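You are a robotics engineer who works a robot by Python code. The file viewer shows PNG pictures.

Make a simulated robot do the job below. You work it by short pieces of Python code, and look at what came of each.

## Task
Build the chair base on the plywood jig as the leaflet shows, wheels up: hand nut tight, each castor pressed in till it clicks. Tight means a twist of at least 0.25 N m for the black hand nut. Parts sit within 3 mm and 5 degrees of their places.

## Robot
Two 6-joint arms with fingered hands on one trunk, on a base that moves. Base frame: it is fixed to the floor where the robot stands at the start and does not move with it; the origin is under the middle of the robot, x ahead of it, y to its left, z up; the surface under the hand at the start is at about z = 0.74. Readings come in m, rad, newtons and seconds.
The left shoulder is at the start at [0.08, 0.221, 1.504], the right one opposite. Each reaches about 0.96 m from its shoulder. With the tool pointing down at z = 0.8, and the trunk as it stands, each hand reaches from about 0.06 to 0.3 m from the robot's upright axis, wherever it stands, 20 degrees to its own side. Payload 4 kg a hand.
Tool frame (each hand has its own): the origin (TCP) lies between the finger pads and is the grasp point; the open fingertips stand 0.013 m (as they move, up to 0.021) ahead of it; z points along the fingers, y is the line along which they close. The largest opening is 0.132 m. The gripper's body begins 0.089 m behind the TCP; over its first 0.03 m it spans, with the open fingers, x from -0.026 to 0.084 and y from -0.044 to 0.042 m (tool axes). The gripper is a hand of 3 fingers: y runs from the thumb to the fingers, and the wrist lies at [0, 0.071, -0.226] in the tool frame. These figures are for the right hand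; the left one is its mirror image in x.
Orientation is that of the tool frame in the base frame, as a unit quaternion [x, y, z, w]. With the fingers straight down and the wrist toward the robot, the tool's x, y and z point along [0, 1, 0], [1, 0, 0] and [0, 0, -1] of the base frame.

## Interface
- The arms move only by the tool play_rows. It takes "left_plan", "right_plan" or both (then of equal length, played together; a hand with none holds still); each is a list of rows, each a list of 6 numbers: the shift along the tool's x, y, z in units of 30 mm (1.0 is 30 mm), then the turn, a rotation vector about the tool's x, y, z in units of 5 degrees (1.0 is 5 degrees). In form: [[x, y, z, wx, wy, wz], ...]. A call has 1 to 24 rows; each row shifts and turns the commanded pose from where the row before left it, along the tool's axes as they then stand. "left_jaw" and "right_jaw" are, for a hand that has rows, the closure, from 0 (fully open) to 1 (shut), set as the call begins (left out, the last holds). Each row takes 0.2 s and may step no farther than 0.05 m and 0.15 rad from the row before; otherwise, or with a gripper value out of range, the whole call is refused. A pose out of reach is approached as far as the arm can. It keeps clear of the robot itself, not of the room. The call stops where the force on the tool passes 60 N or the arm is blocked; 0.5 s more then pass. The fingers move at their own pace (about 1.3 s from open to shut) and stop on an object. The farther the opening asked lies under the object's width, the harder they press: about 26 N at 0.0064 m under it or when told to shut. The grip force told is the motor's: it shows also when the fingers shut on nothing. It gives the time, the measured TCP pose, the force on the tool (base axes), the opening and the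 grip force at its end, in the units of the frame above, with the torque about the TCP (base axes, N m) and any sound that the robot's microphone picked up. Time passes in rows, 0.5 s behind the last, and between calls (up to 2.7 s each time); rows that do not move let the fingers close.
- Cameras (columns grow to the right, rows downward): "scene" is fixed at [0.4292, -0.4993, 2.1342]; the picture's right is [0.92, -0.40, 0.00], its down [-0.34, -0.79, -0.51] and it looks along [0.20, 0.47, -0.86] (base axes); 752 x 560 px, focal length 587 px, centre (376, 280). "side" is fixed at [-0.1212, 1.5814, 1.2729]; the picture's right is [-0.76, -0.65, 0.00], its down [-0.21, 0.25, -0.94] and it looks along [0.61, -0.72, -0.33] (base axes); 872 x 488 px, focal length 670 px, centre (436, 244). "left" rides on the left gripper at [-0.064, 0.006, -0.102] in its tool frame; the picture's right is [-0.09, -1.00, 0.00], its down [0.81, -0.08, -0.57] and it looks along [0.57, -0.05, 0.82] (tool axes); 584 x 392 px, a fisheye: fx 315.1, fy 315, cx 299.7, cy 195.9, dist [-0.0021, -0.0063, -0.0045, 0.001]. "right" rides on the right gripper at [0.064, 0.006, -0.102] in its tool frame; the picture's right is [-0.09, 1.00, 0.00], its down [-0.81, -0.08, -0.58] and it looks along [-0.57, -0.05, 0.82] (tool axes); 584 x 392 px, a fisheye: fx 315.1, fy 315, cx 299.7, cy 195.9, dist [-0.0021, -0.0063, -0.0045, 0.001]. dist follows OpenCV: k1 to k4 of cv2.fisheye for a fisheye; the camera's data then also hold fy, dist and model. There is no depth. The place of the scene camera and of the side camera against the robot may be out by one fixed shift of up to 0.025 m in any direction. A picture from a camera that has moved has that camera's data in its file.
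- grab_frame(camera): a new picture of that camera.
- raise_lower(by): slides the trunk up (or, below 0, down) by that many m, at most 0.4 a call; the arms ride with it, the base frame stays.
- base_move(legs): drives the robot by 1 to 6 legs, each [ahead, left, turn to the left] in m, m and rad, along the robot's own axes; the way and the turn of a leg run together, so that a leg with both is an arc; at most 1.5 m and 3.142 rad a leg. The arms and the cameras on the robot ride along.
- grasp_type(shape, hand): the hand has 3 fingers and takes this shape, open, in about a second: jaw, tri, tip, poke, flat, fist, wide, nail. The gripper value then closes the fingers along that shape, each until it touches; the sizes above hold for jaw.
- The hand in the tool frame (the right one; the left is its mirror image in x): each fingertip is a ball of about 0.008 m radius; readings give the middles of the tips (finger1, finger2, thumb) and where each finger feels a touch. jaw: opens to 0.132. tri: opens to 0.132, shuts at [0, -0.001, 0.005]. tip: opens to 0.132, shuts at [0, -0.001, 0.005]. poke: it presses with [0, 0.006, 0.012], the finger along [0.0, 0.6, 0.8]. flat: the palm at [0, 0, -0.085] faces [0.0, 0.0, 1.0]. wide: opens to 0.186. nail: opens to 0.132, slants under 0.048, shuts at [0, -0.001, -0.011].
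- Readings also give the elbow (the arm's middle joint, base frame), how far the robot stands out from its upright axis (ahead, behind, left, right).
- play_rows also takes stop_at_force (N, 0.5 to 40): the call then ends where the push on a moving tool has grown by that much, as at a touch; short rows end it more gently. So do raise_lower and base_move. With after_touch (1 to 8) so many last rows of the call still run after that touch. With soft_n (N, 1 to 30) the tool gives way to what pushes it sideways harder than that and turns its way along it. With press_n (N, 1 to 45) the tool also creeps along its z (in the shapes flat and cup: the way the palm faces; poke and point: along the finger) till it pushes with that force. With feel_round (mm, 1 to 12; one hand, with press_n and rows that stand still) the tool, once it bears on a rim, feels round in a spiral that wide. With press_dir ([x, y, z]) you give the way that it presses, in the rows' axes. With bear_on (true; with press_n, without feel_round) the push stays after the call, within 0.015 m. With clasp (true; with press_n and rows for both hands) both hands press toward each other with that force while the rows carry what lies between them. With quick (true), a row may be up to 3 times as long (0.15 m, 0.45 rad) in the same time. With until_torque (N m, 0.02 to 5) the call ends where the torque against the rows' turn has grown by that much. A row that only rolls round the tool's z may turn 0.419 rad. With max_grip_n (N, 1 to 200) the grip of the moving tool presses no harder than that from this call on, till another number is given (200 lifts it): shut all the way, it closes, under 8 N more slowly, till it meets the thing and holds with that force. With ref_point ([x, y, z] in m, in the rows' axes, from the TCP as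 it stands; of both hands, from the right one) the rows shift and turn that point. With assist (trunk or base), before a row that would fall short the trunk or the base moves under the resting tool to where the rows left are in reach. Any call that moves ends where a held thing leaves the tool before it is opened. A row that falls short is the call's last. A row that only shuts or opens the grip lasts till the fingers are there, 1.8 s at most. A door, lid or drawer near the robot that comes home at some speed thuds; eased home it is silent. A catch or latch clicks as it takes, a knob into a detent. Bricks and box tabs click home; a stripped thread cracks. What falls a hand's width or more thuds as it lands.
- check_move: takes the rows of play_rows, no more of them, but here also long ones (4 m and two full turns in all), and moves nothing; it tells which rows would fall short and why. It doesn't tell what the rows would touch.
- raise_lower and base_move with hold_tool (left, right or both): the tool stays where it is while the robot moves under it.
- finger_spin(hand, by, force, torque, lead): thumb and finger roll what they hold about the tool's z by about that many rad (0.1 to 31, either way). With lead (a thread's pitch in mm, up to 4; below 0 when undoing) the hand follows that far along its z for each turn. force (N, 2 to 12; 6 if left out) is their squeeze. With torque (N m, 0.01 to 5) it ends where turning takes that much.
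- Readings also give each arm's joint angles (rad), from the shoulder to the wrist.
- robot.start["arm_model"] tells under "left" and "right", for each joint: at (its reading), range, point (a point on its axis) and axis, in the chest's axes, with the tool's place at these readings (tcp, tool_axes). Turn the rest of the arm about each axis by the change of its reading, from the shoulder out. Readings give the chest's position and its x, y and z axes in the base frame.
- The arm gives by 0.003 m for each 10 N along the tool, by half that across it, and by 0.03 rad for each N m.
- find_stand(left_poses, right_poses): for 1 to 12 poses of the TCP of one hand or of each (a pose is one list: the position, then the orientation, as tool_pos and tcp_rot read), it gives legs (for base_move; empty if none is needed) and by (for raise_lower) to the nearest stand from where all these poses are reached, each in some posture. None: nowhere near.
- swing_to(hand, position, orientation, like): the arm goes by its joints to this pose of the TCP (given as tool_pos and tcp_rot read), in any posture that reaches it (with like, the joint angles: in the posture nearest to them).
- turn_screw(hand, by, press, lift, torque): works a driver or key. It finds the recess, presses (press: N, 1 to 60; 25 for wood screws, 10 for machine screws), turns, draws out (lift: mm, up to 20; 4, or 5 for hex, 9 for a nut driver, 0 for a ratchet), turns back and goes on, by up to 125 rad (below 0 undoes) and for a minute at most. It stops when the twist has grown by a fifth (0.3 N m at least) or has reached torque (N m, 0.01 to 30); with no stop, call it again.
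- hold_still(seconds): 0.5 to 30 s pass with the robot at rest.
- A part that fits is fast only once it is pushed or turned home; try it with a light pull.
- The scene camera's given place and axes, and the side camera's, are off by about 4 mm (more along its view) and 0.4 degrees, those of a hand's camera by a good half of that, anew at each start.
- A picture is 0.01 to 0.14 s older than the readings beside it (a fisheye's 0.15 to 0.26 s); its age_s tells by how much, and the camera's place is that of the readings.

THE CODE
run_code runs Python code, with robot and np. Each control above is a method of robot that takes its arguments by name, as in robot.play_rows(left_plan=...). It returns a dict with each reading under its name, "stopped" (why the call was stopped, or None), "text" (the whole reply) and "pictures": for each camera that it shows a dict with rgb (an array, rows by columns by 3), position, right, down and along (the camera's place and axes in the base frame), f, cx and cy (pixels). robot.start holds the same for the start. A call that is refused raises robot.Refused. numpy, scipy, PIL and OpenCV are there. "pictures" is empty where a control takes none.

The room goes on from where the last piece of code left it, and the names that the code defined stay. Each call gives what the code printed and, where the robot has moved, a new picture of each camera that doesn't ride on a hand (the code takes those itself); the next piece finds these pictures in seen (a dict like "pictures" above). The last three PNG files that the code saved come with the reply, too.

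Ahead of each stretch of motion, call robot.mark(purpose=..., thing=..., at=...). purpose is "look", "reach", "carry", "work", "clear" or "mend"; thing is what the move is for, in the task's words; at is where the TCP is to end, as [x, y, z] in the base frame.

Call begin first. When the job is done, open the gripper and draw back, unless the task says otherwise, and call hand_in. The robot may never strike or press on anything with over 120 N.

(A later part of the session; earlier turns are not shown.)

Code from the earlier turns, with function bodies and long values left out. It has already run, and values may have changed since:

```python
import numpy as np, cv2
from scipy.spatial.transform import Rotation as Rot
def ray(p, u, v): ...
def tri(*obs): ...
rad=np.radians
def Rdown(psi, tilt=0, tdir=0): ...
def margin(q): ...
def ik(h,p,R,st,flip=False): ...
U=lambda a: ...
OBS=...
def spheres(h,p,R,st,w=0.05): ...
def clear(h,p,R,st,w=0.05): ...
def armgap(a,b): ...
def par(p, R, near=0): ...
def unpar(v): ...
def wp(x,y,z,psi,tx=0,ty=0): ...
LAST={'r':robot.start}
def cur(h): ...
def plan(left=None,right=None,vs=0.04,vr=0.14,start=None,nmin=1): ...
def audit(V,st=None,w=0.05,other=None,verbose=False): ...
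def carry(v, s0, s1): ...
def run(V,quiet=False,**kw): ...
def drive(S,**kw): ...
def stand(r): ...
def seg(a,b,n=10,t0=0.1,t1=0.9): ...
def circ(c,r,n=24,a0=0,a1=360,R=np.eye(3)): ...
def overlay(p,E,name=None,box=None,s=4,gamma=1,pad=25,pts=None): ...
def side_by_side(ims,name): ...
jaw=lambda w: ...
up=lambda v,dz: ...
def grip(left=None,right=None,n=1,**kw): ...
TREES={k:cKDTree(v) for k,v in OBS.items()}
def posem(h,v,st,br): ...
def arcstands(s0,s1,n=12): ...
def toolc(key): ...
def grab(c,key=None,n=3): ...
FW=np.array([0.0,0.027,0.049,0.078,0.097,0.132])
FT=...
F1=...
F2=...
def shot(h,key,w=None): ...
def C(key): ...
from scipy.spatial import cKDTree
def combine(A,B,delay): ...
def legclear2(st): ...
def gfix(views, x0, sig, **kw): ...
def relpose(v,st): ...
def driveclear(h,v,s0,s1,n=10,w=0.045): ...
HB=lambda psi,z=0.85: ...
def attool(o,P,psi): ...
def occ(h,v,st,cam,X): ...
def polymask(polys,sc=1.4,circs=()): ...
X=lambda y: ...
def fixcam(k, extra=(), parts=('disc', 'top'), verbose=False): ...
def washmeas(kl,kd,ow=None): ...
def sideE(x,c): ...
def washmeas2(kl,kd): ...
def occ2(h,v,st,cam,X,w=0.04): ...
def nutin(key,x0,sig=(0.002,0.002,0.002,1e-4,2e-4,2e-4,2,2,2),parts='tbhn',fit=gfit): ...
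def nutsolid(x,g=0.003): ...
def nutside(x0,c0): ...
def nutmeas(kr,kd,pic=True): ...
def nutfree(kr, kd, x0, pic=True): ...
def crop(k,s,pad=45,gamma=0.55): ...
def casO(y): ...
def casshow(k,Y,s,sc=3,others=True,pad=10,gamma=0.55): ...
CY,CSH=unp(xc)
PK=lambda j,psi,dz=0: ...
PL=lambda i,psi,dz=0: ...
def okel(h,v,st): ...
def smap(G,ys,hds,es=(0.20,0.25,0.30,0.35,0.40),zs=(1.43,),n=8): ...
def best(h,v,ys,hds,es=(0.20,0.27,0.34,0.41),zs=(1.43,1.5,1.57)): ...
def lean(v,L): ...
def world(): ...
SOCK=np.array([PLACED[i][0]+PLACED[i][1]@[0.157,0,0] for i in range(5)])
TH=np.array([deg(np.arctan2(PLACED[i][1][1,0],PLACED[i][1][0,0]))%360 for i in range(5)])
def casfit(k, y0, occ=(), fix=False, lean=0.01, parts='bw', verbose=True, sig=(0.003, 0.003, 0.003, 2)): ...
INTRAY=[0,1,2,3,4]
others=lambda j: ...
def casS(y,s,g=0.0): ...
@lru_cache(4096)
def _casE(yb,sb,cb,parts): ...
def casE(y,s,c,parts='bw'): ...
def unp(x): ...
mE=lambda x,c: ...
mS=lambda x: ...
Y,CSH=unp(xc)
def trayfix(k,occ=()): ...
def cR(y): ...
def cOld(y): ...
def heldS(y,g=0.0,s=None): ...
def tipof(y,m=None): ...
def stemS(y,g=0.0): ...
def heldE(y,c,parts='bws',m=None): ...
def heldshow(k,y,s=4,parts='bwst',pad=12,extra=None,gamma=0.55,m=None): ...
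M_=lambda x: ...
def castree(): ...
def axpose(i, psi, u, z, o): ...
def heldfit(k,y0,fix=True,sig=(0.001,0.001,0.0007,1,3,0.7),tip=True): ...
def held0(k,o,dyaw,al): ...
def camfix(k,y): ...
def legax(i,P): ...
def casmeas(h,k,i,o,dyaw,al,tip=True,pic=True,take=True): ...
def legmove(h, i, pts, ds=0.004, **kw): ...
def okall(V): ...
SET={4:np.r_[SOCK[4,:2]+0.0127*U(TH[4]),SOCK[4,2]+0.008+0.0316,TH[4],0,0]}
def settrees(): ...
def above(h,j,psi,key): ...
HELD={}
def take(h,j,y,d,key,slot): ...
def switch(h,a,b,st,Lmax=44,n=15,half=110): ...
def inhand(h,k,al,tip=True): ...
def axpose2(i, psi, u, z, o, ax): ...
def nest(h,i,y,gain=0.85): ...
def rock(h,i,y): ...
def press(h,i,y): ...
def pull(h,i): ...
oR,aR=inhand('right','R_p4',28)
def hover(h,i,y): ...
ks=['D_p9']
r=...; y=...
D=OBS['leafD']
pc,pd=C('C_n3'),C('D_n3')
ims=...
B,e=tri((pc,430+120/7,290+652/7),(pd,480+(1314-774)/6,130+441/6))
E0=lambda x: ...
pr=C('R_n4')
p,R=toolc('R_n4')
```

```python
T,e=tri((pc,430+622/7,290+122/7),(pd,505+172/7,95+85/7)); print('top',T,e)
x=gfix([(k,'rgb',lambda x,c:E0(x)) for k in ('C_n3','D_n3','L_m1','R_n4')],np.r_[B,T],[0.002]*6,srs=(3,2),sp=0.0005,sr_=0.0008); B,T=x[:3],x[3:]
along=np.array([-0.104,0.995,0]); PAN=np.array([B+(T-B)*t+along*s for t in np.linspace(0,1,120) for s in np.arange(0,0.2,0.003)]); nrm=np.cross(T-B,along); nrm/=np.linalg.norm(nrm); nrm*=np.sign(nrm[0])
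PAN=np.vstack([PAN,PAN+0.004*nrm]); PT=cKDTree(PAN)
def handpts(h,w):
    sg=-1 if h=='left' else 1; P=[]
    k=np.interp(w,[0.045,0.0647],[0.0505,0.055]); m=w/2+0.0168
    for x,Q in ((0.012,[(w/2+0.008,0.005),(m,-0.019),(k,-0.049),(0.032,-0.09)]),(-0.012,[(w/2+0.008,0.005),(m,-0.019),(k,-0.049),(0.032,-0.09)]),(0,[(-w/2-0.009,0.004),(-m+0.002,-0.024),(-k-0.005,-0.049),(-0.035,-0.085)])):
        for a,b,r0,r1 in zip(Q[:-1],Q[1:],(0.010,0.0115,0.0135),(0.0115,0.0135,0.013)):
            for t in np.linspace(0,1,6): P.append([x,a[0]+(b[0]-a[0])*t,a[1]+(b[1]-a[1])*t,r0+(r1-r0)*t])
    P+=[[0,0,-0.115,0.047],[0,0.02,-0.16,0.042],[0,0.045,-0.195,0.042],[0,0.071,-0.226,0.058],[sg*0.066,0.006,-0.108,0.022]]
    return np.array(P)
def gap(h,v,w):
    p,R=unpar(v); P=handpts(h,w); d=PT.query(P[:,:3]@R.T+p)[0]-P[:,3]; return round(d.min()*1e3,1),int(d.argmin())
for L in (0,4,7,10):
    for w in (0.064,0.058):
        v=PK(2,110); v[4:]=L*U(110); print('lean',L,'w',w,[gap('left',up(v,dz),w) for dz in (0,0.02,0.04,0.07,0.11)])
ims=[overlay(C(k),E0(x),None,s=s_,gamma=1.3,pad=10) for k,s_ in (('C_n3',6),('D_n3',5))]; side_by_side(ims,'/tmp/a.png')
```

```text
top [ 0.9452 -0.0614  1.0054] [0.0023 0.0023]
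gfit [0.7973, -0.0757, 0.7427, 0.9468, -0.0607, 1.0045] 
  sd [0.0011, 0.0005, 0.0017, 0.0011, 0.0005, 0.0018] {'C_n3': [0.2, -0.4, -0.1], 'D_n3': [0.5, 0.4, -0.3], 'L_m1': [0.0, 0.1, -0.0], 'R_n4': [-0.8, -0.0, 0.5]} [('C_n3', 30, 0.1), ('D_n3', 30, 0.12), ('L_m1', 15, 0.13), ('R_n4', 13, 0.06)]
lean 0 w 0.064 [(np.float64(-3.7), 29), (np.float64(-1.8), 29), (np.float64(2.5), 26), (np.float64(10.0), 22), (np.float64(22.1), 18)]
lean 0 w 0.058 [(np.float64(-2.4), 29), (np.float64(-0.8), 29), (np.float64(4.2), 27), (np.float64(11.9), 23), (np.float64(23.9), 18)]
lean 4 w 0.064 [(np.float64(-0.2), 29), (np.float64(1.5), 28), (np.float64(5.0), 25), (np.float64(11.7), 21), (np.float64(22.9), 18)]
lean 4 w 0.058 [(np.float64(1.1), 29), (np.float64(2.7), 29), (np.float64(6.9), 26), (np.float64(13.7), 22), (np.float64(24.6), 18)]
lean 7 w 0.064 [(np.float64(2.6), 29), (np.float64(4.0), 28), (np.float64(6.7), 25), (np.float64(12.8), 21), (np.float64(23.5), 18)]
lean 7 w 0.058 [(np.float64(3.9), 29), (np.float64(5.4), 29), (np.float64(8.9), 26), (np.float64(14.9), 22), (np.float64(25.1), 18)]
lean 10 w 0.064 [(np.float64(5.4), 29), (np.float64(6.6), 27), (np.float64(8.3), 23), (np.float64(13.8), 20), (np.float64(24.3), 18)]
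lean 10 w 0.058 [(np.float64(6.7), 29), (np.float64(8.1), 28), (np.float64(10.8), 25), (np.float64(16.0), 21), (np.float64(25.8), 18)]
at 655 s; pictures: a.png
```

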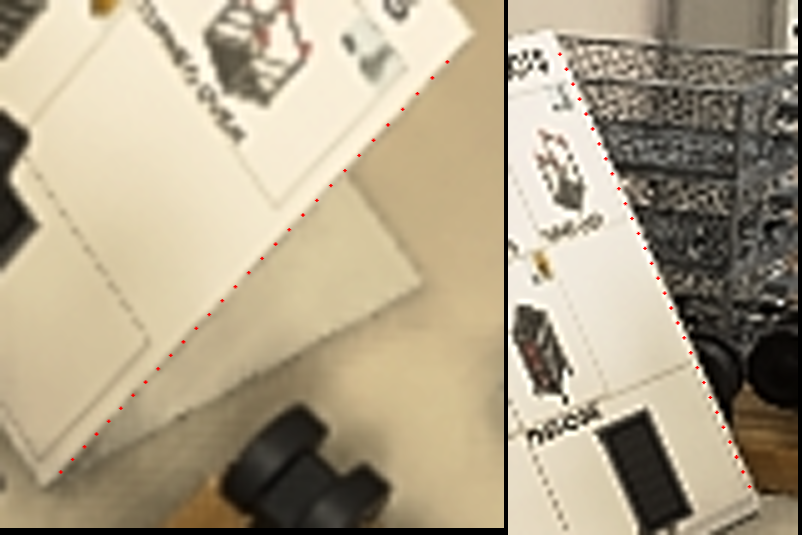

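```python
def PKL(j,Ly,Lx=0,back=0,y=None,uo=0.002):
    # pick pose leaned about the axle (Ly: fingers toward the trailing side) and across it (Lx), drawn back along the fingers
    y=CY[j] if y is None else y; A=casO(y)[0]+casO(y)[1]@[CSH[1],0,CSH[2]]; u=np.r_[U(y[3]),0]; v=np.r_[U(y[3]+90),0]
    R=Rot.from_rotvec(-v*rad(Ly)).as_matrix()@Rot.from_rotvec(u*rad(Lx)).as_matrix()@Rdown(y[3]+90)
    return par(A-R@[-uo,0,0.0065+back],R,near=109)
print(PKL(2,0),PK(2,110),PKL(2,30))
for Ly in (-20,15,25,35,45):
    for Lx in (0,4):
        print(Ly,Lx,[gap('left',PKL(2,Ly,Lx,b),0.062) for b in (0,0.02,0.04,0.07)],'lift',[gap('left',up(PKL(2,Ly,Lx),dz),0.046)[0] for dz in (0,0.015,0.03,0.06)],[round(posem('left',PKL(2,Ly,Lx,b),np.array([0.27,0.0,-0.25,1.43]),1),2) for b in (0,0.04)])
```

```text
[  0.8754  -0.134    0.8061 110.2577   0.       0.    ] [  0.875   -0.1341   0.8077 110.       0.       0.    ] [  0.8726  -0.135    0.8042 110.2577  28.1443  10.3873]
-20 0 [(np.float64(-34.2), 57), (np.float64(-25.6), 56), (np.float64(-17.3), 56), (np.float64(-9.9), 55)] lift [np.float64(-34.2), np.float64(-23.1), np.float64(-14.1), np.float64(-2.8)] [np.float64(0.26), np.float64(0.34)]
-20 4 [(np.float64(-35.1), 57), (np.float64(-20.2), 57), (np.float64(-10.9), 56), (np.float64(-2.2), 29)] lift [np.float64(-35.1), np.float64(-21.9), np.float64(-10.5), np.float64(0.3)] [np.float64(0.19), np.float64(0.27)]
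15 0 [(np.float64(2.0), 28), (np.float64(7.2), 25), (np.float64(13.1), 22), (np.float64(23.7), 18)] lift [np.float64(5.3), np.float64(8.5), np.float64(11.7), np.float64(17.9)] [np.float64(0.6), np.float64(0.6)]
15 4 [(np.float64(6.0), 28), (np.float64(11.2), 25), (np.float64(17.6), 22), (np.float64(28.5), 18)] lift [np.float64(9.6), np.float64(12.3), np.float64(14.8), np.float64(20.0)] [np.float64(0.57), np.float64(0.54)]
25 0 [(np.float64(5.6), 27), (np.float64(10.8), 23), (np.float64(18.2), 20), (np.float64(31.2), 18)] lift [np.float64(10.1), np.float64(12.7), np.float64(15.1), np.float64(20.1)] [np.float64(0.58), np.float64(0.53)]
25 4 [(np.float64(9.0), 26), (np.float64(14.7), 23), (np.float64(22.3), 20), (np.float64(36.0), 18)] lift [np.float64(14.0), np.float64(16.0), np.float64(18.1), np.float64(22.0)] [np.float64(0.5), np.float64(0.46)]
35 0 [(np.float64(8.0), 26), (np.float64(14.1), 22), (np.float64(21.8), 19), (np.float64(38.2), 18)] lift [np.float64(13.5), np.float64(15.6), np.float64(17.6), np.float64(21.7)] [np.float64(0.43), np.float64(0.4)]
35 4 [(np.float64(11.1), 25), (np.float64(17.8), 21), (np.float64(25.5), 18), (np.float64(43.0), 18)] lift [np.float64(17.1), np.float64(18.6), np.float64(20.2), np.float64(23.3)] [np.float64(0.35), np.float64(0.33)]
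45 0 [(np.float64(9.8), 25), (np.float64(16.6), 21), (np.float64(24.5), 18), (np.float64(44.0), 18)] lift [np.float64(16.0), np.float64(17.7), np.float64(19.5), np.float64(22.9)] [np.float64(0.17), np.float64(0.17)]
45 4 [(np.float64(12.7), 23), (np.float64(20.1), 20), (np.float64(28.2), 18), (np.float64(48.8), 18)] lift [np.float64(19.4), np.float64(20.6), np.float64(21.8), np.float64(24.2)] [np.float64(0.1), np.float64(0.11)]
at 655 s; pictures: none, as the robot has not moved
```

```python
TS3=np.array([0.27,0.0,-0.25,1.43]); st=stand(LAST['r']); a=cur('right')
tR=relpose(wp(0.405,-0.09,0.905,124),st); tL=relpose(wp(0.365,0.24,0.905,126),st); print(tR,tL)
VR=plan(right=[up(a,0.045),wp(0.485,0.60,0.905,122),tR],vs=0.03)['right']; VL=plan(left=[tL],vs=0.03)['left']
V=combine(('right',VR),('left',VL),len(VR)-len(VL)+1); audit(V,w=0.064); ok=okall(V); print(ok)
dc=[driveclear(h,v,st,TS3,n=30,w=0.064) for h,v in (('right',tR),('left',tL))]; lc=min(legclear2(s) for s in arcstands(st,TS3,30)); print(dc,lc,carry(tR,st,TS3).round(3),carry(tL,st,TS3).round(3))
if ok[0] and min(d_[0] for d_ in dc)>0.02 and lc>0.03:
    robot.mark(purpose='clear',thing='castor',at=[float(x) for x in tR[:3]])
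    r=grip(right=jaw(0.064),n=1); r=run(V)
    if not r['stopped']:
        shot('left','L_q2'); shot('right','R_q2')
        robot.mark(purpose='reach',thing='castor',at=[float(x) for x in PK(1,109)[:3]])
        r=drive(TS3); grab('side','D_q3',n=6); grab('scene','C_q3',n=6)
```

```text
[  0.4591   0.4782   0.905  101.0452   0.       0.    ] [  0.551    0.7977   0.905  103.0452   0.       0.    ]
right: 12 rows, joint margin 0.17 (row 11, joint 4), max step 0.07, clear 0.007 set (row 1), end q [-0.59 -0.08  2.   -0.73 -1.84 -1.81]
left: 12 rows, joint margin 0.30 (row 6, joint 4), max step 0.07, clear 0.049 set (row 8), end q [ 0.3  -0.32  2.22  0.66 -1.63  2.03]
   arm gap 0.080 (row 0)
(True, 'every row is in reach')
[(np.float64(0.13170291821046087), 'set'), (np.float64(0.04623883043209522), 'set')] 0.0555589000046436 [  0.64   -0.187   0.904 109.676   0.      0.   ] [  0.683   0.142   0.904 111.676   0.      0.   ]
right [  0.5015   0.6752   0.8381 135.2838   0.1058   0.0441] F [0.7, 0.2, -0.2] T [-0.04, 0.01, 0.01] w 0.0635 g 0.1
  stand [ 0.1194  0.7183 -0.4007  1.4313] t 657.0 ["right joints allow a turn about the tool's z of: [0.698, -1.047]"]
  tips [[0.0117, 0.0397, 0.0053], [-0.0119, 0.04, 0.0057], [0.0, -0.0412, 0.0038]]
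right [  0.4593   0.4783   0.9049 100.9078   0.       0.    ] F [0.4, 0.1, 0.3] T [-0.03, -0.01, -0.01] w 0.064 g 0.0
left [  0.5502   0.7972   0.9041 103.3259   0.0872   0.241 ] F [-0.3, 0.4, 0.6] T [-0.03, 0.0, -0.01] w 0.0639 g 0.1
  stand [ 0.1188  0.7177 -0.4007  1.4308] t 660.3 ["left joints allow a turn about the tool's z of: [0.524, -0.873]", "right joints allow a turn about the tool's z of: [0.175, -1.222]"]
left [  0.6946   0.1552   0.9049 112.7323  -0.1576   0.2022] F [0.4, -0.8, 0.9] T [0.06, 0.03, -0.02] w 0.0639 g 0.0
right [  0.6557  -0.1747   0.9061 110.3944  -0.0925  -0.1331] F [0.5, 0.3, 0.2] T [0.02, -0.02, -0.04] w 0.064 g 0.1
  stand [ 0.2834  0.0053 -0.2342  1.4302] t 664.8 []
at 665 s; pictures: scene, side
```

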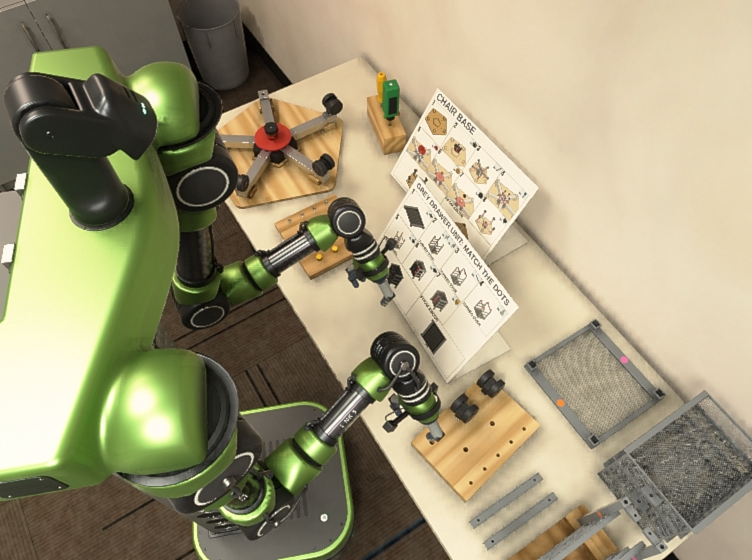

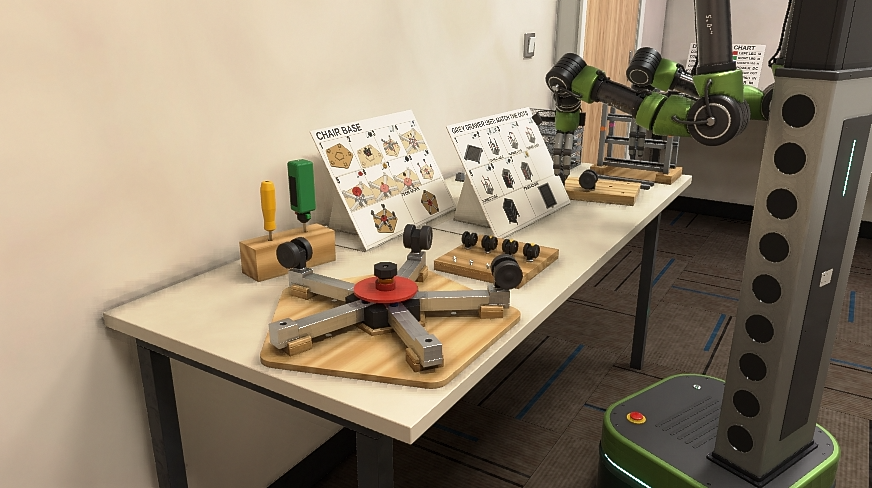

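```python
print(cur('left'),cur('right'),stand(LAST['r']),INTRAY,CY,HELD)
```

```text
[  0.6946   0.1552   0.9049 112.7323  -0.1576   0.2022] [  0.6557  -0.1747   0.9061 110.3944  -0.0925  -0.1331] [ 0.2834  0.0053 -0.2342  1.4302] [1, 2] [[ 0.7026 -0.1928  0.8082 19.015 ]
 [ 0.7881 -0.1639  0.8082 18.9657]
 [ 0.8732 -0.1348  0.8082 20.2577]
 [ 0.7662 -0.2388  0.8082 19.053 ]
 [ 0.851  -0.2097  0.8082 18.9585]] {'right': (array([0.0014, 0.0002, 0.0054]), np.float64(90.06143720064244)), 'left': (array([-0.0005, -0.0002,  0.0084]), np.float64(-90.37767649615748))}
at 665 s; pictures: none, as the robot has not moved
```

```python
g=PK(1,109,0.04); a=cur('right'); print(g)
via=(a+g)/2; via=np.r_[a[:2]+0.7*(g[:2]-a[:2]),0.888,109.5,0,0]
V=plan(right=[via,g]); audit(V,w=0.064); print(okall(V)); print(V['right'].round(3))
# also preview the rest: descent and the left's approach
print([round(gap('right',x,0.064)[0],1) for x in (g,PK(1,109,0))])
```

```text
[  0.79    -0.1633   0.8477 109.       0.       0.    ]
right: 6 rows, joint margin 0.16 (row 0, joint 4), max step 0.15, clear 0.016 castors (row 6), end q [-0.51  0.25  1.44 -0.7  -1.63 -1.69]
   arm gap 0.156 (row 6)
(True, 'every row is in reach')
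[[  0.656  -0.175   0.906 110.394  -0.093  -0.133]
 [  0.669  -0.174   0.906 110.285  -0.075  -0.108]
 [  0.696  -0.171   0.903 110.042  -0.04   -0.057]
 [  0.732  -0.168   0.894 109.695  -0.006  -0.009]
 [  0.764  -0.165   0.879 109.331   0.      0.   ]
 [  0.783  -0.164   0.858 109.101   0.      0.   ]
 [  0.79   -0.163   0.848 109.      0.      0.   ]]
[np.float64(66.0), np.float64(51.0)]
at 665 s; pictures: scene, side
```

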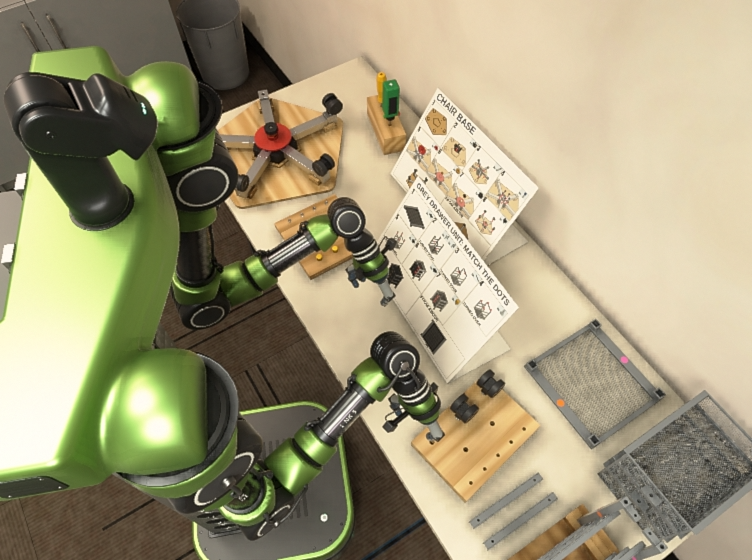

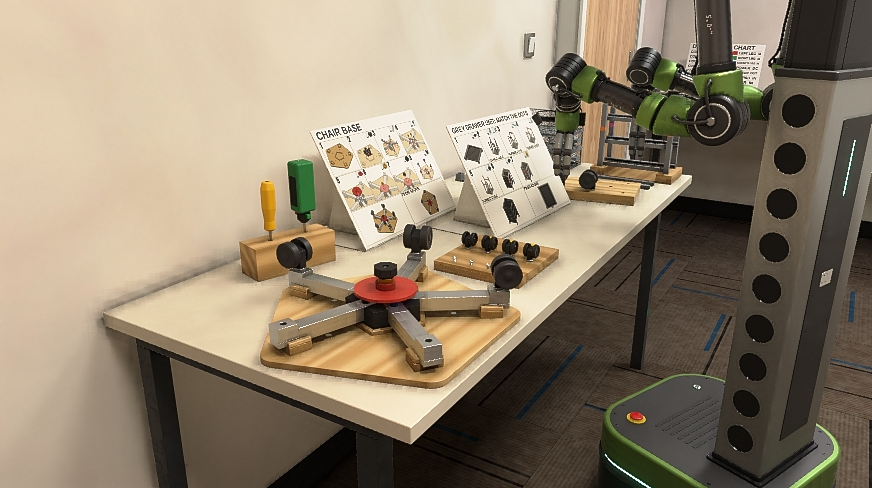

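```python
robot.mark(purpose='reach',thing='castor',at=[float(x) for x in PK(1,109,0)[:3]])
r=run(V); y,d=above('right',1,109,'R_q4')
```

```text
right [  0.7904  -0.1605   0.8483 109.1131   0.       0.    ] F [0.2, 0.8, 0.4] T [0.0, -0.02, -0.02] w 0.064 g 0.2
  stand [ 0.2837  0.0051 -0.2342  1.4305] t 666.5 ["right joints allow a turn about the tool's z of: [0.698, -1.222]"]
castor seen - model [-0.7 -0.3  0.3] yaw 18.7 to go [-0.0015 -0.0032 -0.0401 -0.312   0.      0.    ]
at 667 s; pictures: scene, side, a.png
```

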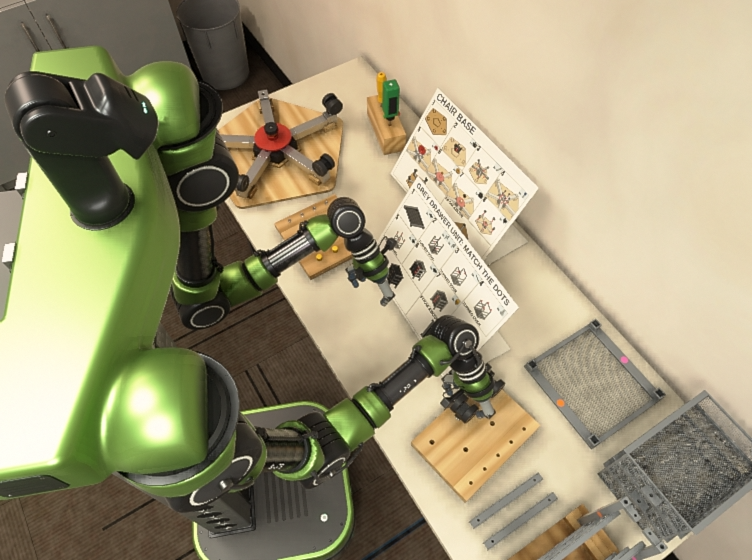

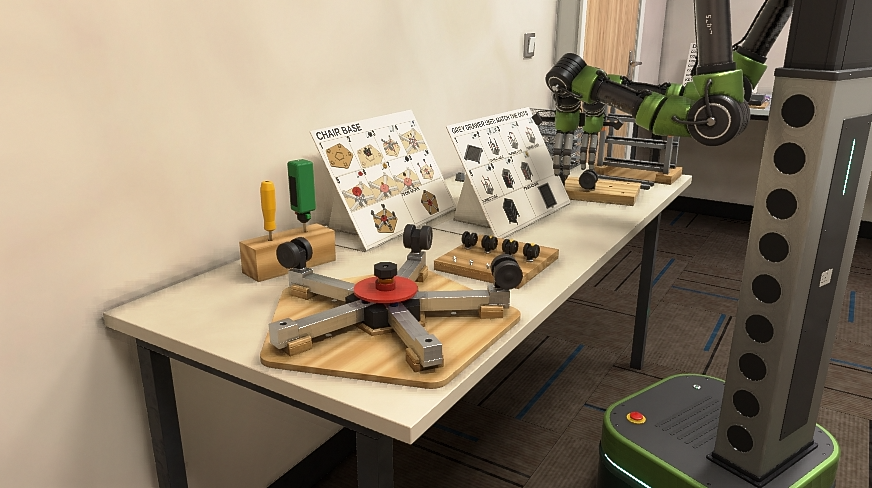

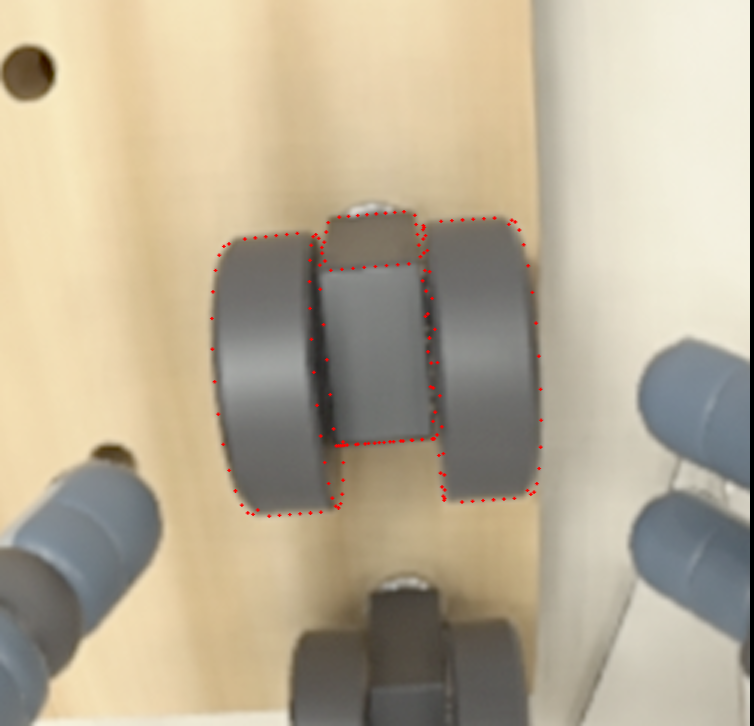

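```python
r=take('right',1,y,d,'R_q5',2)
print(HELD, INTRAY)
side_by_side([casshow('R_q5g',[casfit('R_q5g',y,others(1),lean=2,verbose=False)],CSH,sc=3,pad=70)],'/tmp/a.png') if r is not None else None
```

```text
right [  0.7887  -0.1632   0.809  109.       0.       0.    ] F [-0.5, 0.3, 0.6] T [-0.02, 0.03, 0.01] w 0.064 g 0.0
  stand [ 0.2838  0.0051 -0.2342  1.4305] t 668.2 ["right joints allow a turn about the tool's z of: [1.047, -1.222]"]
axle in tool before shutting [-0.0016 -0.0005  0.0096]
right [  0.7884  -0.1633   0.8085 109.      -0.1131  -0.0189] F [0.4, 0.8, -0.6] T [0.0, -0.01, 0.0] w 0.0465 g 26.3
  stand [ 0.2839  0.005  -0.2342  1.4305] t 669.6 ["right joints allow a turn about the tool's z of: [1.047, -1.222]", 'right_touch: [[0.0124, 0.025, 0.005], [-0.0119, 0.0249, 0.0055], [0.0007, -0.0246, 0.0032]]']
  tips [[0.012, 0.0305, 0.0048], [-0.0118, 0.0298, 0.0051], [-0.0002, -0.0314, 0.0033]]
axle in tool [-0.0023 -0.      0.0071] yaw-psi -89.9 lean [0.1 0.4]
right [  0.7904  -0.1642   0.838  109.       0.       0.    ] F [-0.3, 0.0, -2.1] T [0.03, 0.02, 0.01] w 0.0463 g 26.1
  stand [ 0.2839  0.0051 -0.2342  1.4305] t 671.5 ["right joints allow a turn about the tool's z of: [0.698, -1.222]", 'right_touch: [[0.0118, 0.0248, 0.005], [-0.0122, 0.0248, 0.0047], [-0.0002, -0.0252, 0.0026]]']
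{'right': (array([-0.0023, -0.    ,  0.0071]), np.float64(-89.94290201182936)), 'left': (array([-0.0005, -0.0002,  0.0084]), np.float64(-90.37767649615748))} [2]
at 671 s; pictures: scene, side, a.png
```

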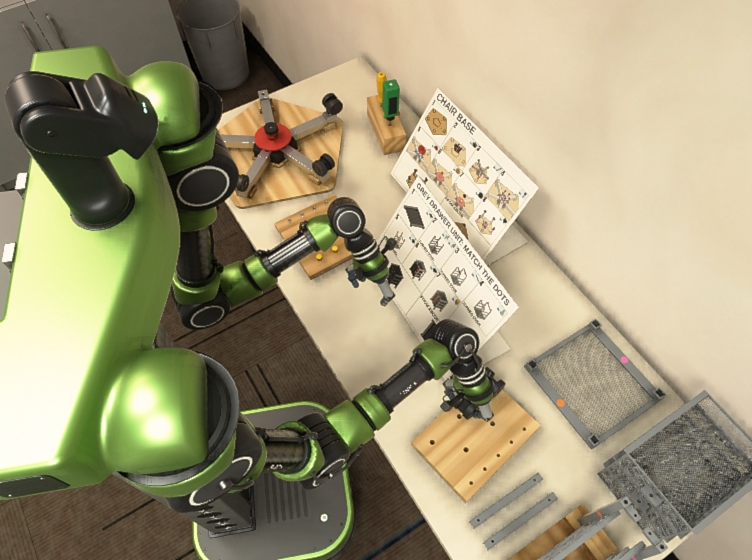

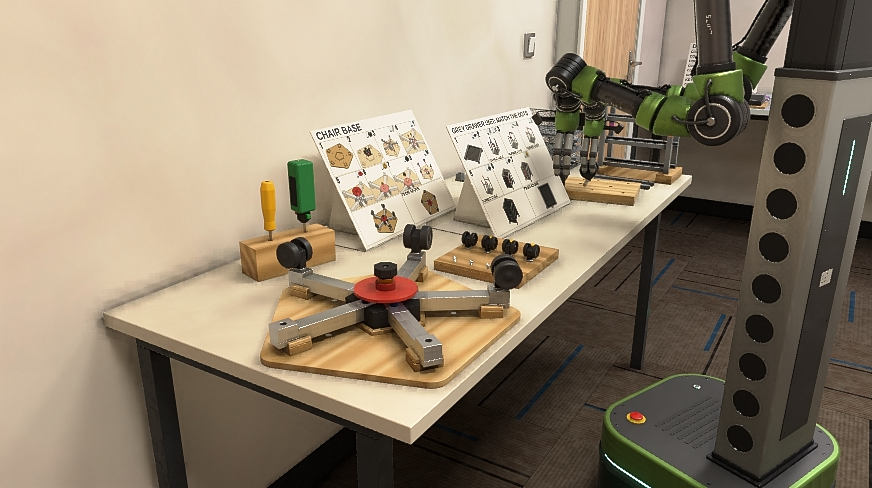

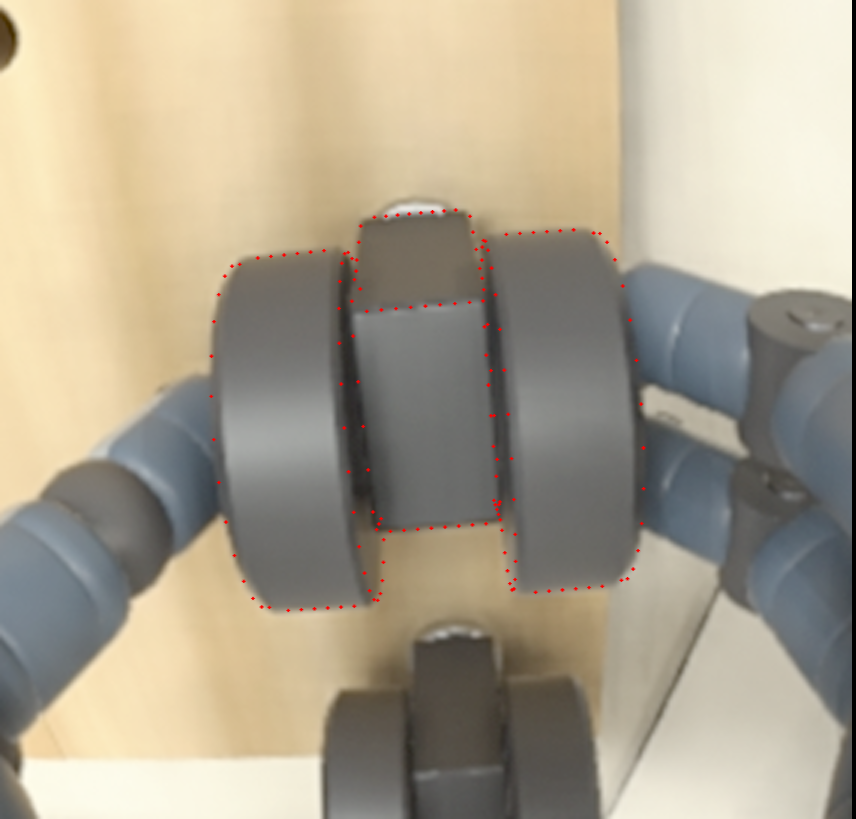

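```python
shot('right','R_q6')
o,ax=inhand('right','R_q6',28,tip=False)
y=heldfit('R_q6',held0('R_q6',*HELD['right'][:2],28),sig=(0.001,0.001,0.0007,1,8,1.5),tip=False); print(y.round(4), tipof(y).round(4))
side_by_side([heldshow('R_q6',y,4,parts='bw',pad=30)],'/tmp/a.png')
st=stand(LAST['r']); gl=PKL(2,30,3,0.04); gl0=PKL(2,30,3,0); print(gl,gl0)
for rx,ry,z,ps in [(0.40,-0.09,0.935,123),(0.42,-0.15,0.935,123),(0.42,-0.2,0.935,123),(0.44,-0.25,0.935,123),(0.42,-0.2,0.935,150),(0.42,-0.15,0.935,170),(0.42,-0.2,0.935,190)]:
    v=relpose(wp(rx,ry,z,ps),st); s=ik('right',*unpar(v),st)
    print((rx,ry,z,ps),v.round(3),'margin',margin(s[0]).round(2) if s else None,'gap',round(armgap(spheres('left',*unpar(gl),st,0.064),spheres('right',*unpar(v),st,0.05)),3),round(armgap(spheres('left',*unpar(gl0),st,0.064),spheres('right',*unpar(v),st,0.05)),3),clear('right',*unpar(v),st))
print(list(TREES))
```

```text
right axle in tool [-0.0023  0.0001  0.0075] axle direction [0.004 1.    0.008] swing 31.2 roll -0.5
[ 0.7925 -0.1641  0.8305 19.1386 31.2391 -0.5024] [ 0.8082 -0.1591  0.7788]
[  0.8547  -0.1442   0.8388 111.0618  27.0299  13.3246] [  0.8727  -0.1353   0.8042 111.0618  27.0299  13.3246]
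(0.4, -0.09, 0.935, 123) [  0.652  -0.175   0.935 109.579   0.      0.   ] margin [1.27 1.09 0.49 2.11 0.09 1.15] gap -0.021 0.008 (np.float64(0.2215190224831597), 'castors')
(0.42, -0.15, 0.935, 123) [  0.658  -0.238   0.935 109.579   0.      0.   ] margin [1.46 1.06 0.46 2.15 0.2  1.01] gap 0.02 0.045 (np.float64(0.20792508813092292), 'rack')
(0.42, -0.2, 0.935, 123) [  0.646  -0.287   0.935 109.579   0.      0.   ] margin [1.61 1.02 0.41 2.2  0.28 0.91] gap 0.068 0.09 (np.float64(0.16114043759007338), 'rack')
(0.44, -0.25, 0.935, 123) [  0.654  -0.34    0.935 109.579   0.      0.   ] margin [1.77 1.05 0.44 2.25 0.37 0.79] gap 0.097 0.13 (np.float64(0.10729707554330407), 'rack')
(0.42, -0.2, 0.935, 150) [  0.646  -0.287   0.935 136.579   0.      0.   ] margin [1.67 0.94 0.34 2.42 0.54 0.51] gap 0.068 0.09 (np.float64(0.1664510416492604), 'rack')
(0.42, -0.15, 0.935, 170) [  0.658  -0.238   0.935 156.579   0.      0.   ] margin [1.57 0.94 0.34 2.56 0.63 0.29] gap 0.02 0.045 (np.float64(0.19078941360843352), 'rack')
(0.42, -0.2, 0.935, 190) [  0.646  -0.287   0.935 176.579   0.      0.   ] margin [ 1.84  0.9   0.31  2.77  0.69 -0.01] gap 0.068 0.09 (np.float64(0.13468247089239227), 'rack')
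['leafD', 'leafC', 'green', 'yellow', 'holder', 'rack', 'basket', 'wall', 'castors', 'set']
at 671 s; pictures: a.png
```

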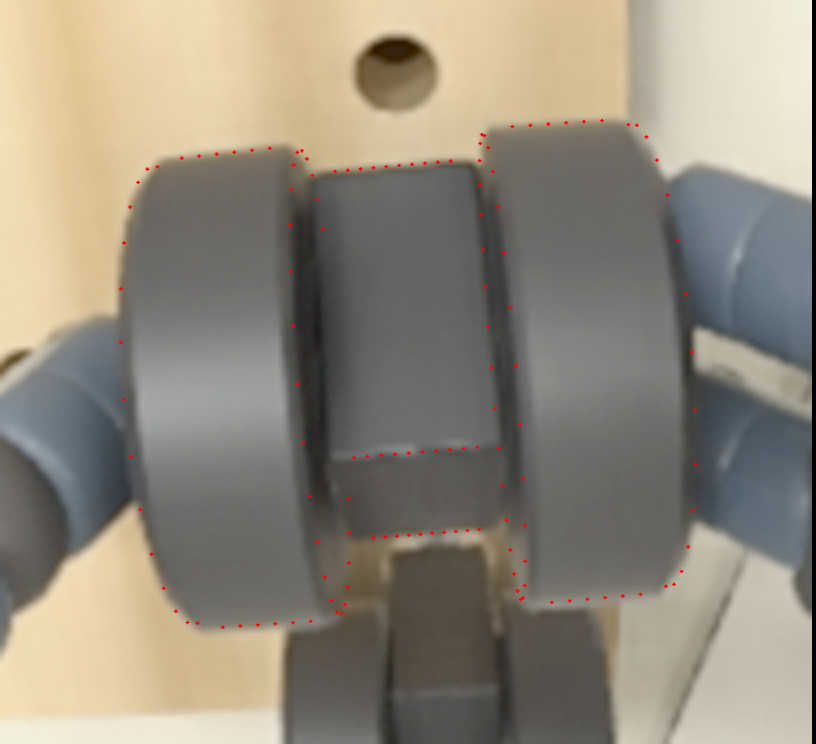

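```python
a=cur('right'); rpark=relpose(wp(0.42,-0.19,0.935,135),st); print(rpark)
VR=plan(right=[a+[-0.02,-0.012,0.04,0,0,0],rpark])['right']
al=cur('left')
W=[wp(0.715,0.0,0.905,112,10,5),wp(0.775,-0.125,0.89,111.5,22,11),wp(0.828,-0.152,0.868,111.06,27.03,13.32),gl]
VL=plan(left=W)['left']
for dl in (0,2,4):
    V=combine(('right',VR),('left',VL),dl); print('delay',dl); audit(V,w=0.064)
print(np.c_[VL.round(3),[gap('left',v,0.064)[0] for v in VL]])
print([ (round(clear('left',*unpar(v),st,0.064)[0],3),clear('left',*unpar(v),st,0.064)[1]) for v in VL])
print(gap('left',gl0,0.064),gap('left',gl0,0.047),gap('left',up(gl0,0.03),0.047))
```

```text
[  0.6483  -0.2772   0.935  121.5794   0.       0.    ]
delay 0
right: 12 rows, joint margin 0.26 (row 4, joint 4), max step 0.15, clear 0.055 castors (row 0), end q [-0.27 -0.17  2.18 -0.6  -1.62 -2.24]
left: 12 rows, joint margin 0.31 (row 9, joint 5), max step 0.17, clear 0.015 castors (row 12), end q [-0.58  0.2   1.4  -0.18 -0.81  2.62]
   arm gap 0.022 (row 9)
delay 2
right: 14 rows, joint margin 0.26 (row 4, joint 4), max step 0.15, clear 0.055 castors (row 0), end q [-0.27 -0.17  2.18 -0.6  -1.62 -2.24]
left: 14 rows, joint margin 0.31 (row 11, joint 5), max step 0.17, clear 0.015 castors (row 14), end q [-0.58  0.2   1.4  -0.18 -0.81  2.62]
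   arm gap 0.022 (row 11)
delay 4
right: 16 rows, joint margin 0.26 (row 4, joint 4), max step 0.15, clear 0.055 castors (row 0), end q [-0.27 -0.17  2.18 -0.6  -1.62 -2.24]
left: 16 rows, joint margin 0.31 (row 13, joint 5), max step 0.17, clear 0.015 castors (row 16), end q [-0.58  0.2   1.4  -0.18 -0.81  2.62]
   arm gap 0.022 (row 13)
[[  0.694   0.156   0.904 112.732  -0.023   0.112 126.1  ]
 [  0.694   0.142   0.904 112.663   0.686   0.451 127.3  ]
 [  0.696   0.112   0.904 112.517   2.326   1.242 128.5  ]
 [  0.701   0.073   0.905 112.329   4.754   2.423 128.   ]
 [  0.708   0.034   0.905 112.15    7.441   3.74  125.4  ]
 [  0.716  -0.005   0.905 111.98   10.373   5.184 121.6  ]
 [  0.727  -0.043   0.903 111.848  13.484   6.749 114.1  ]
 [  0.743  -0.079   0.899 111.733  16.766   8.413 107.6  ]
 [  0.764  -0.112   0.893 111.59   20.312  10.183  96.8  ]
 [  0.792  -0.138   0.884 111.327  24.222  12.035  72.9  ]
 [  0.826  -0.152   0.87  111.062  27.006  13.308  48.7  ]
 [  0.847  -0.149   0.849 111.061  27.03   13.324  29.5  ]
 [  0.855  -0.144   0.839 111.062  27.03   13.325  22.2  ]]
[(np.float64(0.127), 'leafD'), (np.float64(0.13), 'leafD'), (np.float64(0.131), 'leafD'), (np.float64(0.131), 'leafD'), (np.float64(0.128), 'leafD'), (np.float64(0.125), 'leafD'), (np.float64(0.117), 'leafD'), (np.float64(0.109), 'leafD'), (np.float64(0.097), 'castors'), (np.float64(0.075), 'leafD'), (np.float64(0.05), 'leafD'), (np.float64(0.026), 'castors'), (np.float64(0.015), 'castors')]
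(np.float64(8.7), 26) (np.float64(14.5), 27) (np.float64(18.1), 23)
at 671 s; pictures: none, as the robot has not moved
```

```python
rpark=relpose(wp(0.425,-0.215,0.935,135),st)
VR=plan(right=[a+[-0.02,-0.014,0.04,0,0,0],rpark])['right']
W=[wp(0.745,0.0,0.905,112,10,5),wp(0.805,-0.105,0.893,111.5,22,11),wp(0.838,-0.143,0.866,111.06,27.03,13.32),gl]
VL=plan(left=W)['left']
for dl in (0,2,4):
    V=combine(('right',VR),('left',VL),dl); print('delay',dl); audit(V,w=0.064)
print(np.c_[VL.round(3),[gap('left',v,0.064)[0] for v in VL]])
print([ (round(float(clear('left',*unpar(v),st,0.064)[0]),3),clear('left',*unpar(v),st,0.064)[1]) for v in VL])
V=combine(('right',VR),('left',VL),2); print(okall(V))
```

```text
delay 0
right: 12 rows, joint margin 0.27 (row 4, joint 4), max step 0.15, clear 0.055 castors (row 0), end q [-0.19 -0.17  2.18 -0.56 -1.58 -2.3 ]
left: 12 rows, joint margin 0.35 (row 1, joint 2), max step 0.16, clear 0.015 castors (row 12), end q [-0.58  0.2   1.4  -0.18 -0.81  2.62]
   arm gap 0.060 (row 10)
delay 2
right: 14 rows, joint margin 0.27 (row 4, joint 4), max step 0.15, clear 0.055 castors (row 0), end q [-0.19 -0.17  2.18 -0.56 -1.58 -2.3 ]
left: 14 rows, joint margin 0.35 (row 3, joint 2), max step 0.16, clear 0.015 castors (row 14), end q [-0.58  0.2   1.4  -0.18 -0.81  2.62]
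   arm gap 0.060 (row 12)
delay 4
right: 16 rows, joint margin 0.27 (row 4, joint 4), max step 0.15, clear 0.055 castors (row 0), end q [-0.19 -0.17  2.18 -0.56 -1.58 -2.3 ]
left: 16 rows, joint margin 0.35 (row 5, joint 2), max step 0.16, clear 0.015 castors (row 16), end q [-0.58  0.2   1.4  -0.18 -0.81  2.62]
   arm gap 0.060 (row 14)
[[  0.694   0.156   0.904 112.732  -0.023   0.112 126.1  ]
 [  0.697   0.143   0.904 112.673   0.505   0.362 125.   ]
 [  0.703   0.116   0.904 112.548   1.814   0.989 121.8  ]
 [  0.714   0.081   0.905 112.382   3.902   2.004 115.9  ]
 [  0.726   0.046   0.905 112.218   6.324   3.191 108.4  ]
 [  0.74    0.012   0.905 112.056   9.016   4.516  99.6  ]
 [  0.755  -0.022   0.904 111.904  12.063   6.031  89.2  ]
 [  0.772  -0.055   0.902 111.772  15.699   7.874  76.8  ]
 [  0.792  -0.086   0.897 111.624  19.566   9.815  71.9  ]
 [  0.812  -0.115   0.89  111.4    23.365  11.64   53.7  ]
 [  0.832  -0.141   0.872 111.087  26.76   13.196  38.   ]
 [  0.849  -0.144   0.85  111.06   27.03   13.324  24.9  ]
 [  0.855  -0.144   0.839 111.062  27.03   13.325  22.2  ]]
[(0.127, 'leafD'), (0.127, 'leafD'), (0.124, 'leafD'), (0.118, 'leafD'), (0.111, 'leafD'), (0.102, 'leafD'), (0.092, 'leafD'), (0.079, 'leafD'), (0.074, 'leafD'), (0.057, 'leafD'), (0.039, 'leafD'), (0.023, 'castors'), (0.015, 'castors')]
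(True, 'every row is in reach')
at 671 s; pictures: scene, side
```

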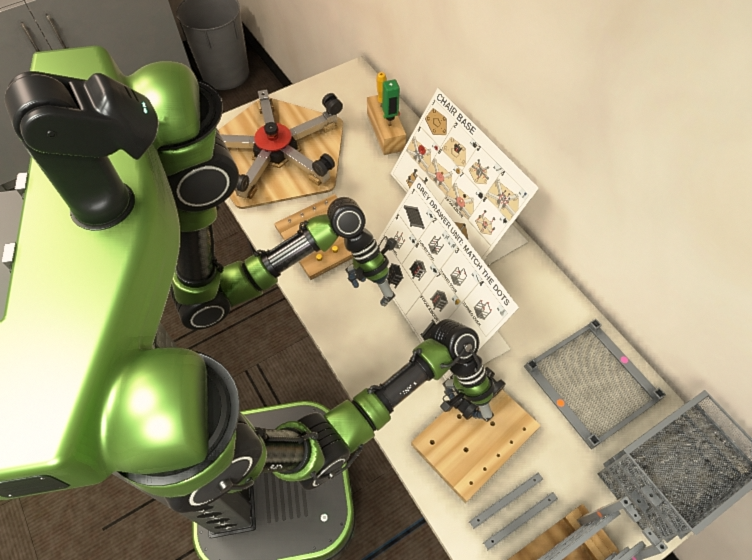

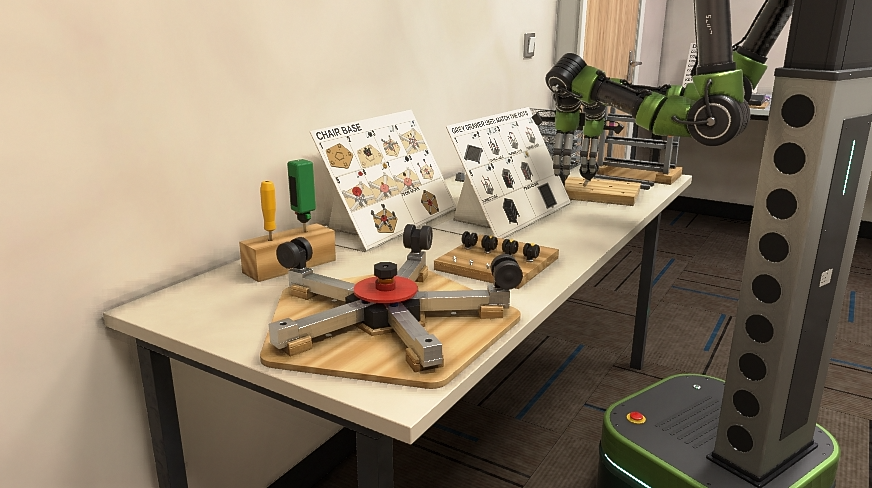

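```python
robot.mark(purpose='reach',thing='castor',at=[float(x) for x in gl0[:3]])
r=run(V)
shot('left','L_q7'); y=casfit('L_q7',CY[2],[],verbose=False); p,R=toolc('L_q7'); tc=par(p,R,near=111)
g=PKL(2,30,3,0,y=y); print('seen-model',((y[:3]-CY[2,:3])*1e3).round(1),y[3].round(1)); print('to go',(g-tc).round(4),'in tool',(R.T@(g[:3]-tc[:3])).round(4))
side_by_side([casshow('L_q7',[y],CSH,sc=3,pad=90)],'/tmp/a.png')
from PIL import Image
Image.fromarray(C('L_q7')['rgb'].astype(np.uint8)).resize((1168,784)).save('/tmp/b.png')
```

```text
right [  0.6474  -0.3018   0.9357 121.1034  -0.0797  -0.1412] F [-0.1, 0.2, -0.9] T [-0.01, 0.02, 0.0] w 0.0463 g 26.0
left [  0.8557  -0.1457   0.8362 111.2466  26.9009  13.773 ] F [0.3, -0.6, 0.3] T [-0.03, 0.01, 0.01] w 0.0639 g 0.1
  stand [ 0.2834  0.0045 -0.2342  1.4311] t 674.7 ["left joints allow a turn about the tool's z of: [5.76, -0.175]", "right joints allow a turn about the tool's z of: [0.698, -0.698]", 'right_touch: [[0.0114, 0.0246, 0.0064], [-0.0123, 0.0247, 0.0047], [0.0003, -0.0246, 0.0039]]']
seen-model [ 1.  -1.2 -2.4] 18.6
to go [ 0.0182  0.0087 -0.034  -1.6889  0.5017 -1.1768] in tool [-0.0004 -0.0005  0.0395]
at 675 s; pictures: scene, side, a.png, b.png
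```

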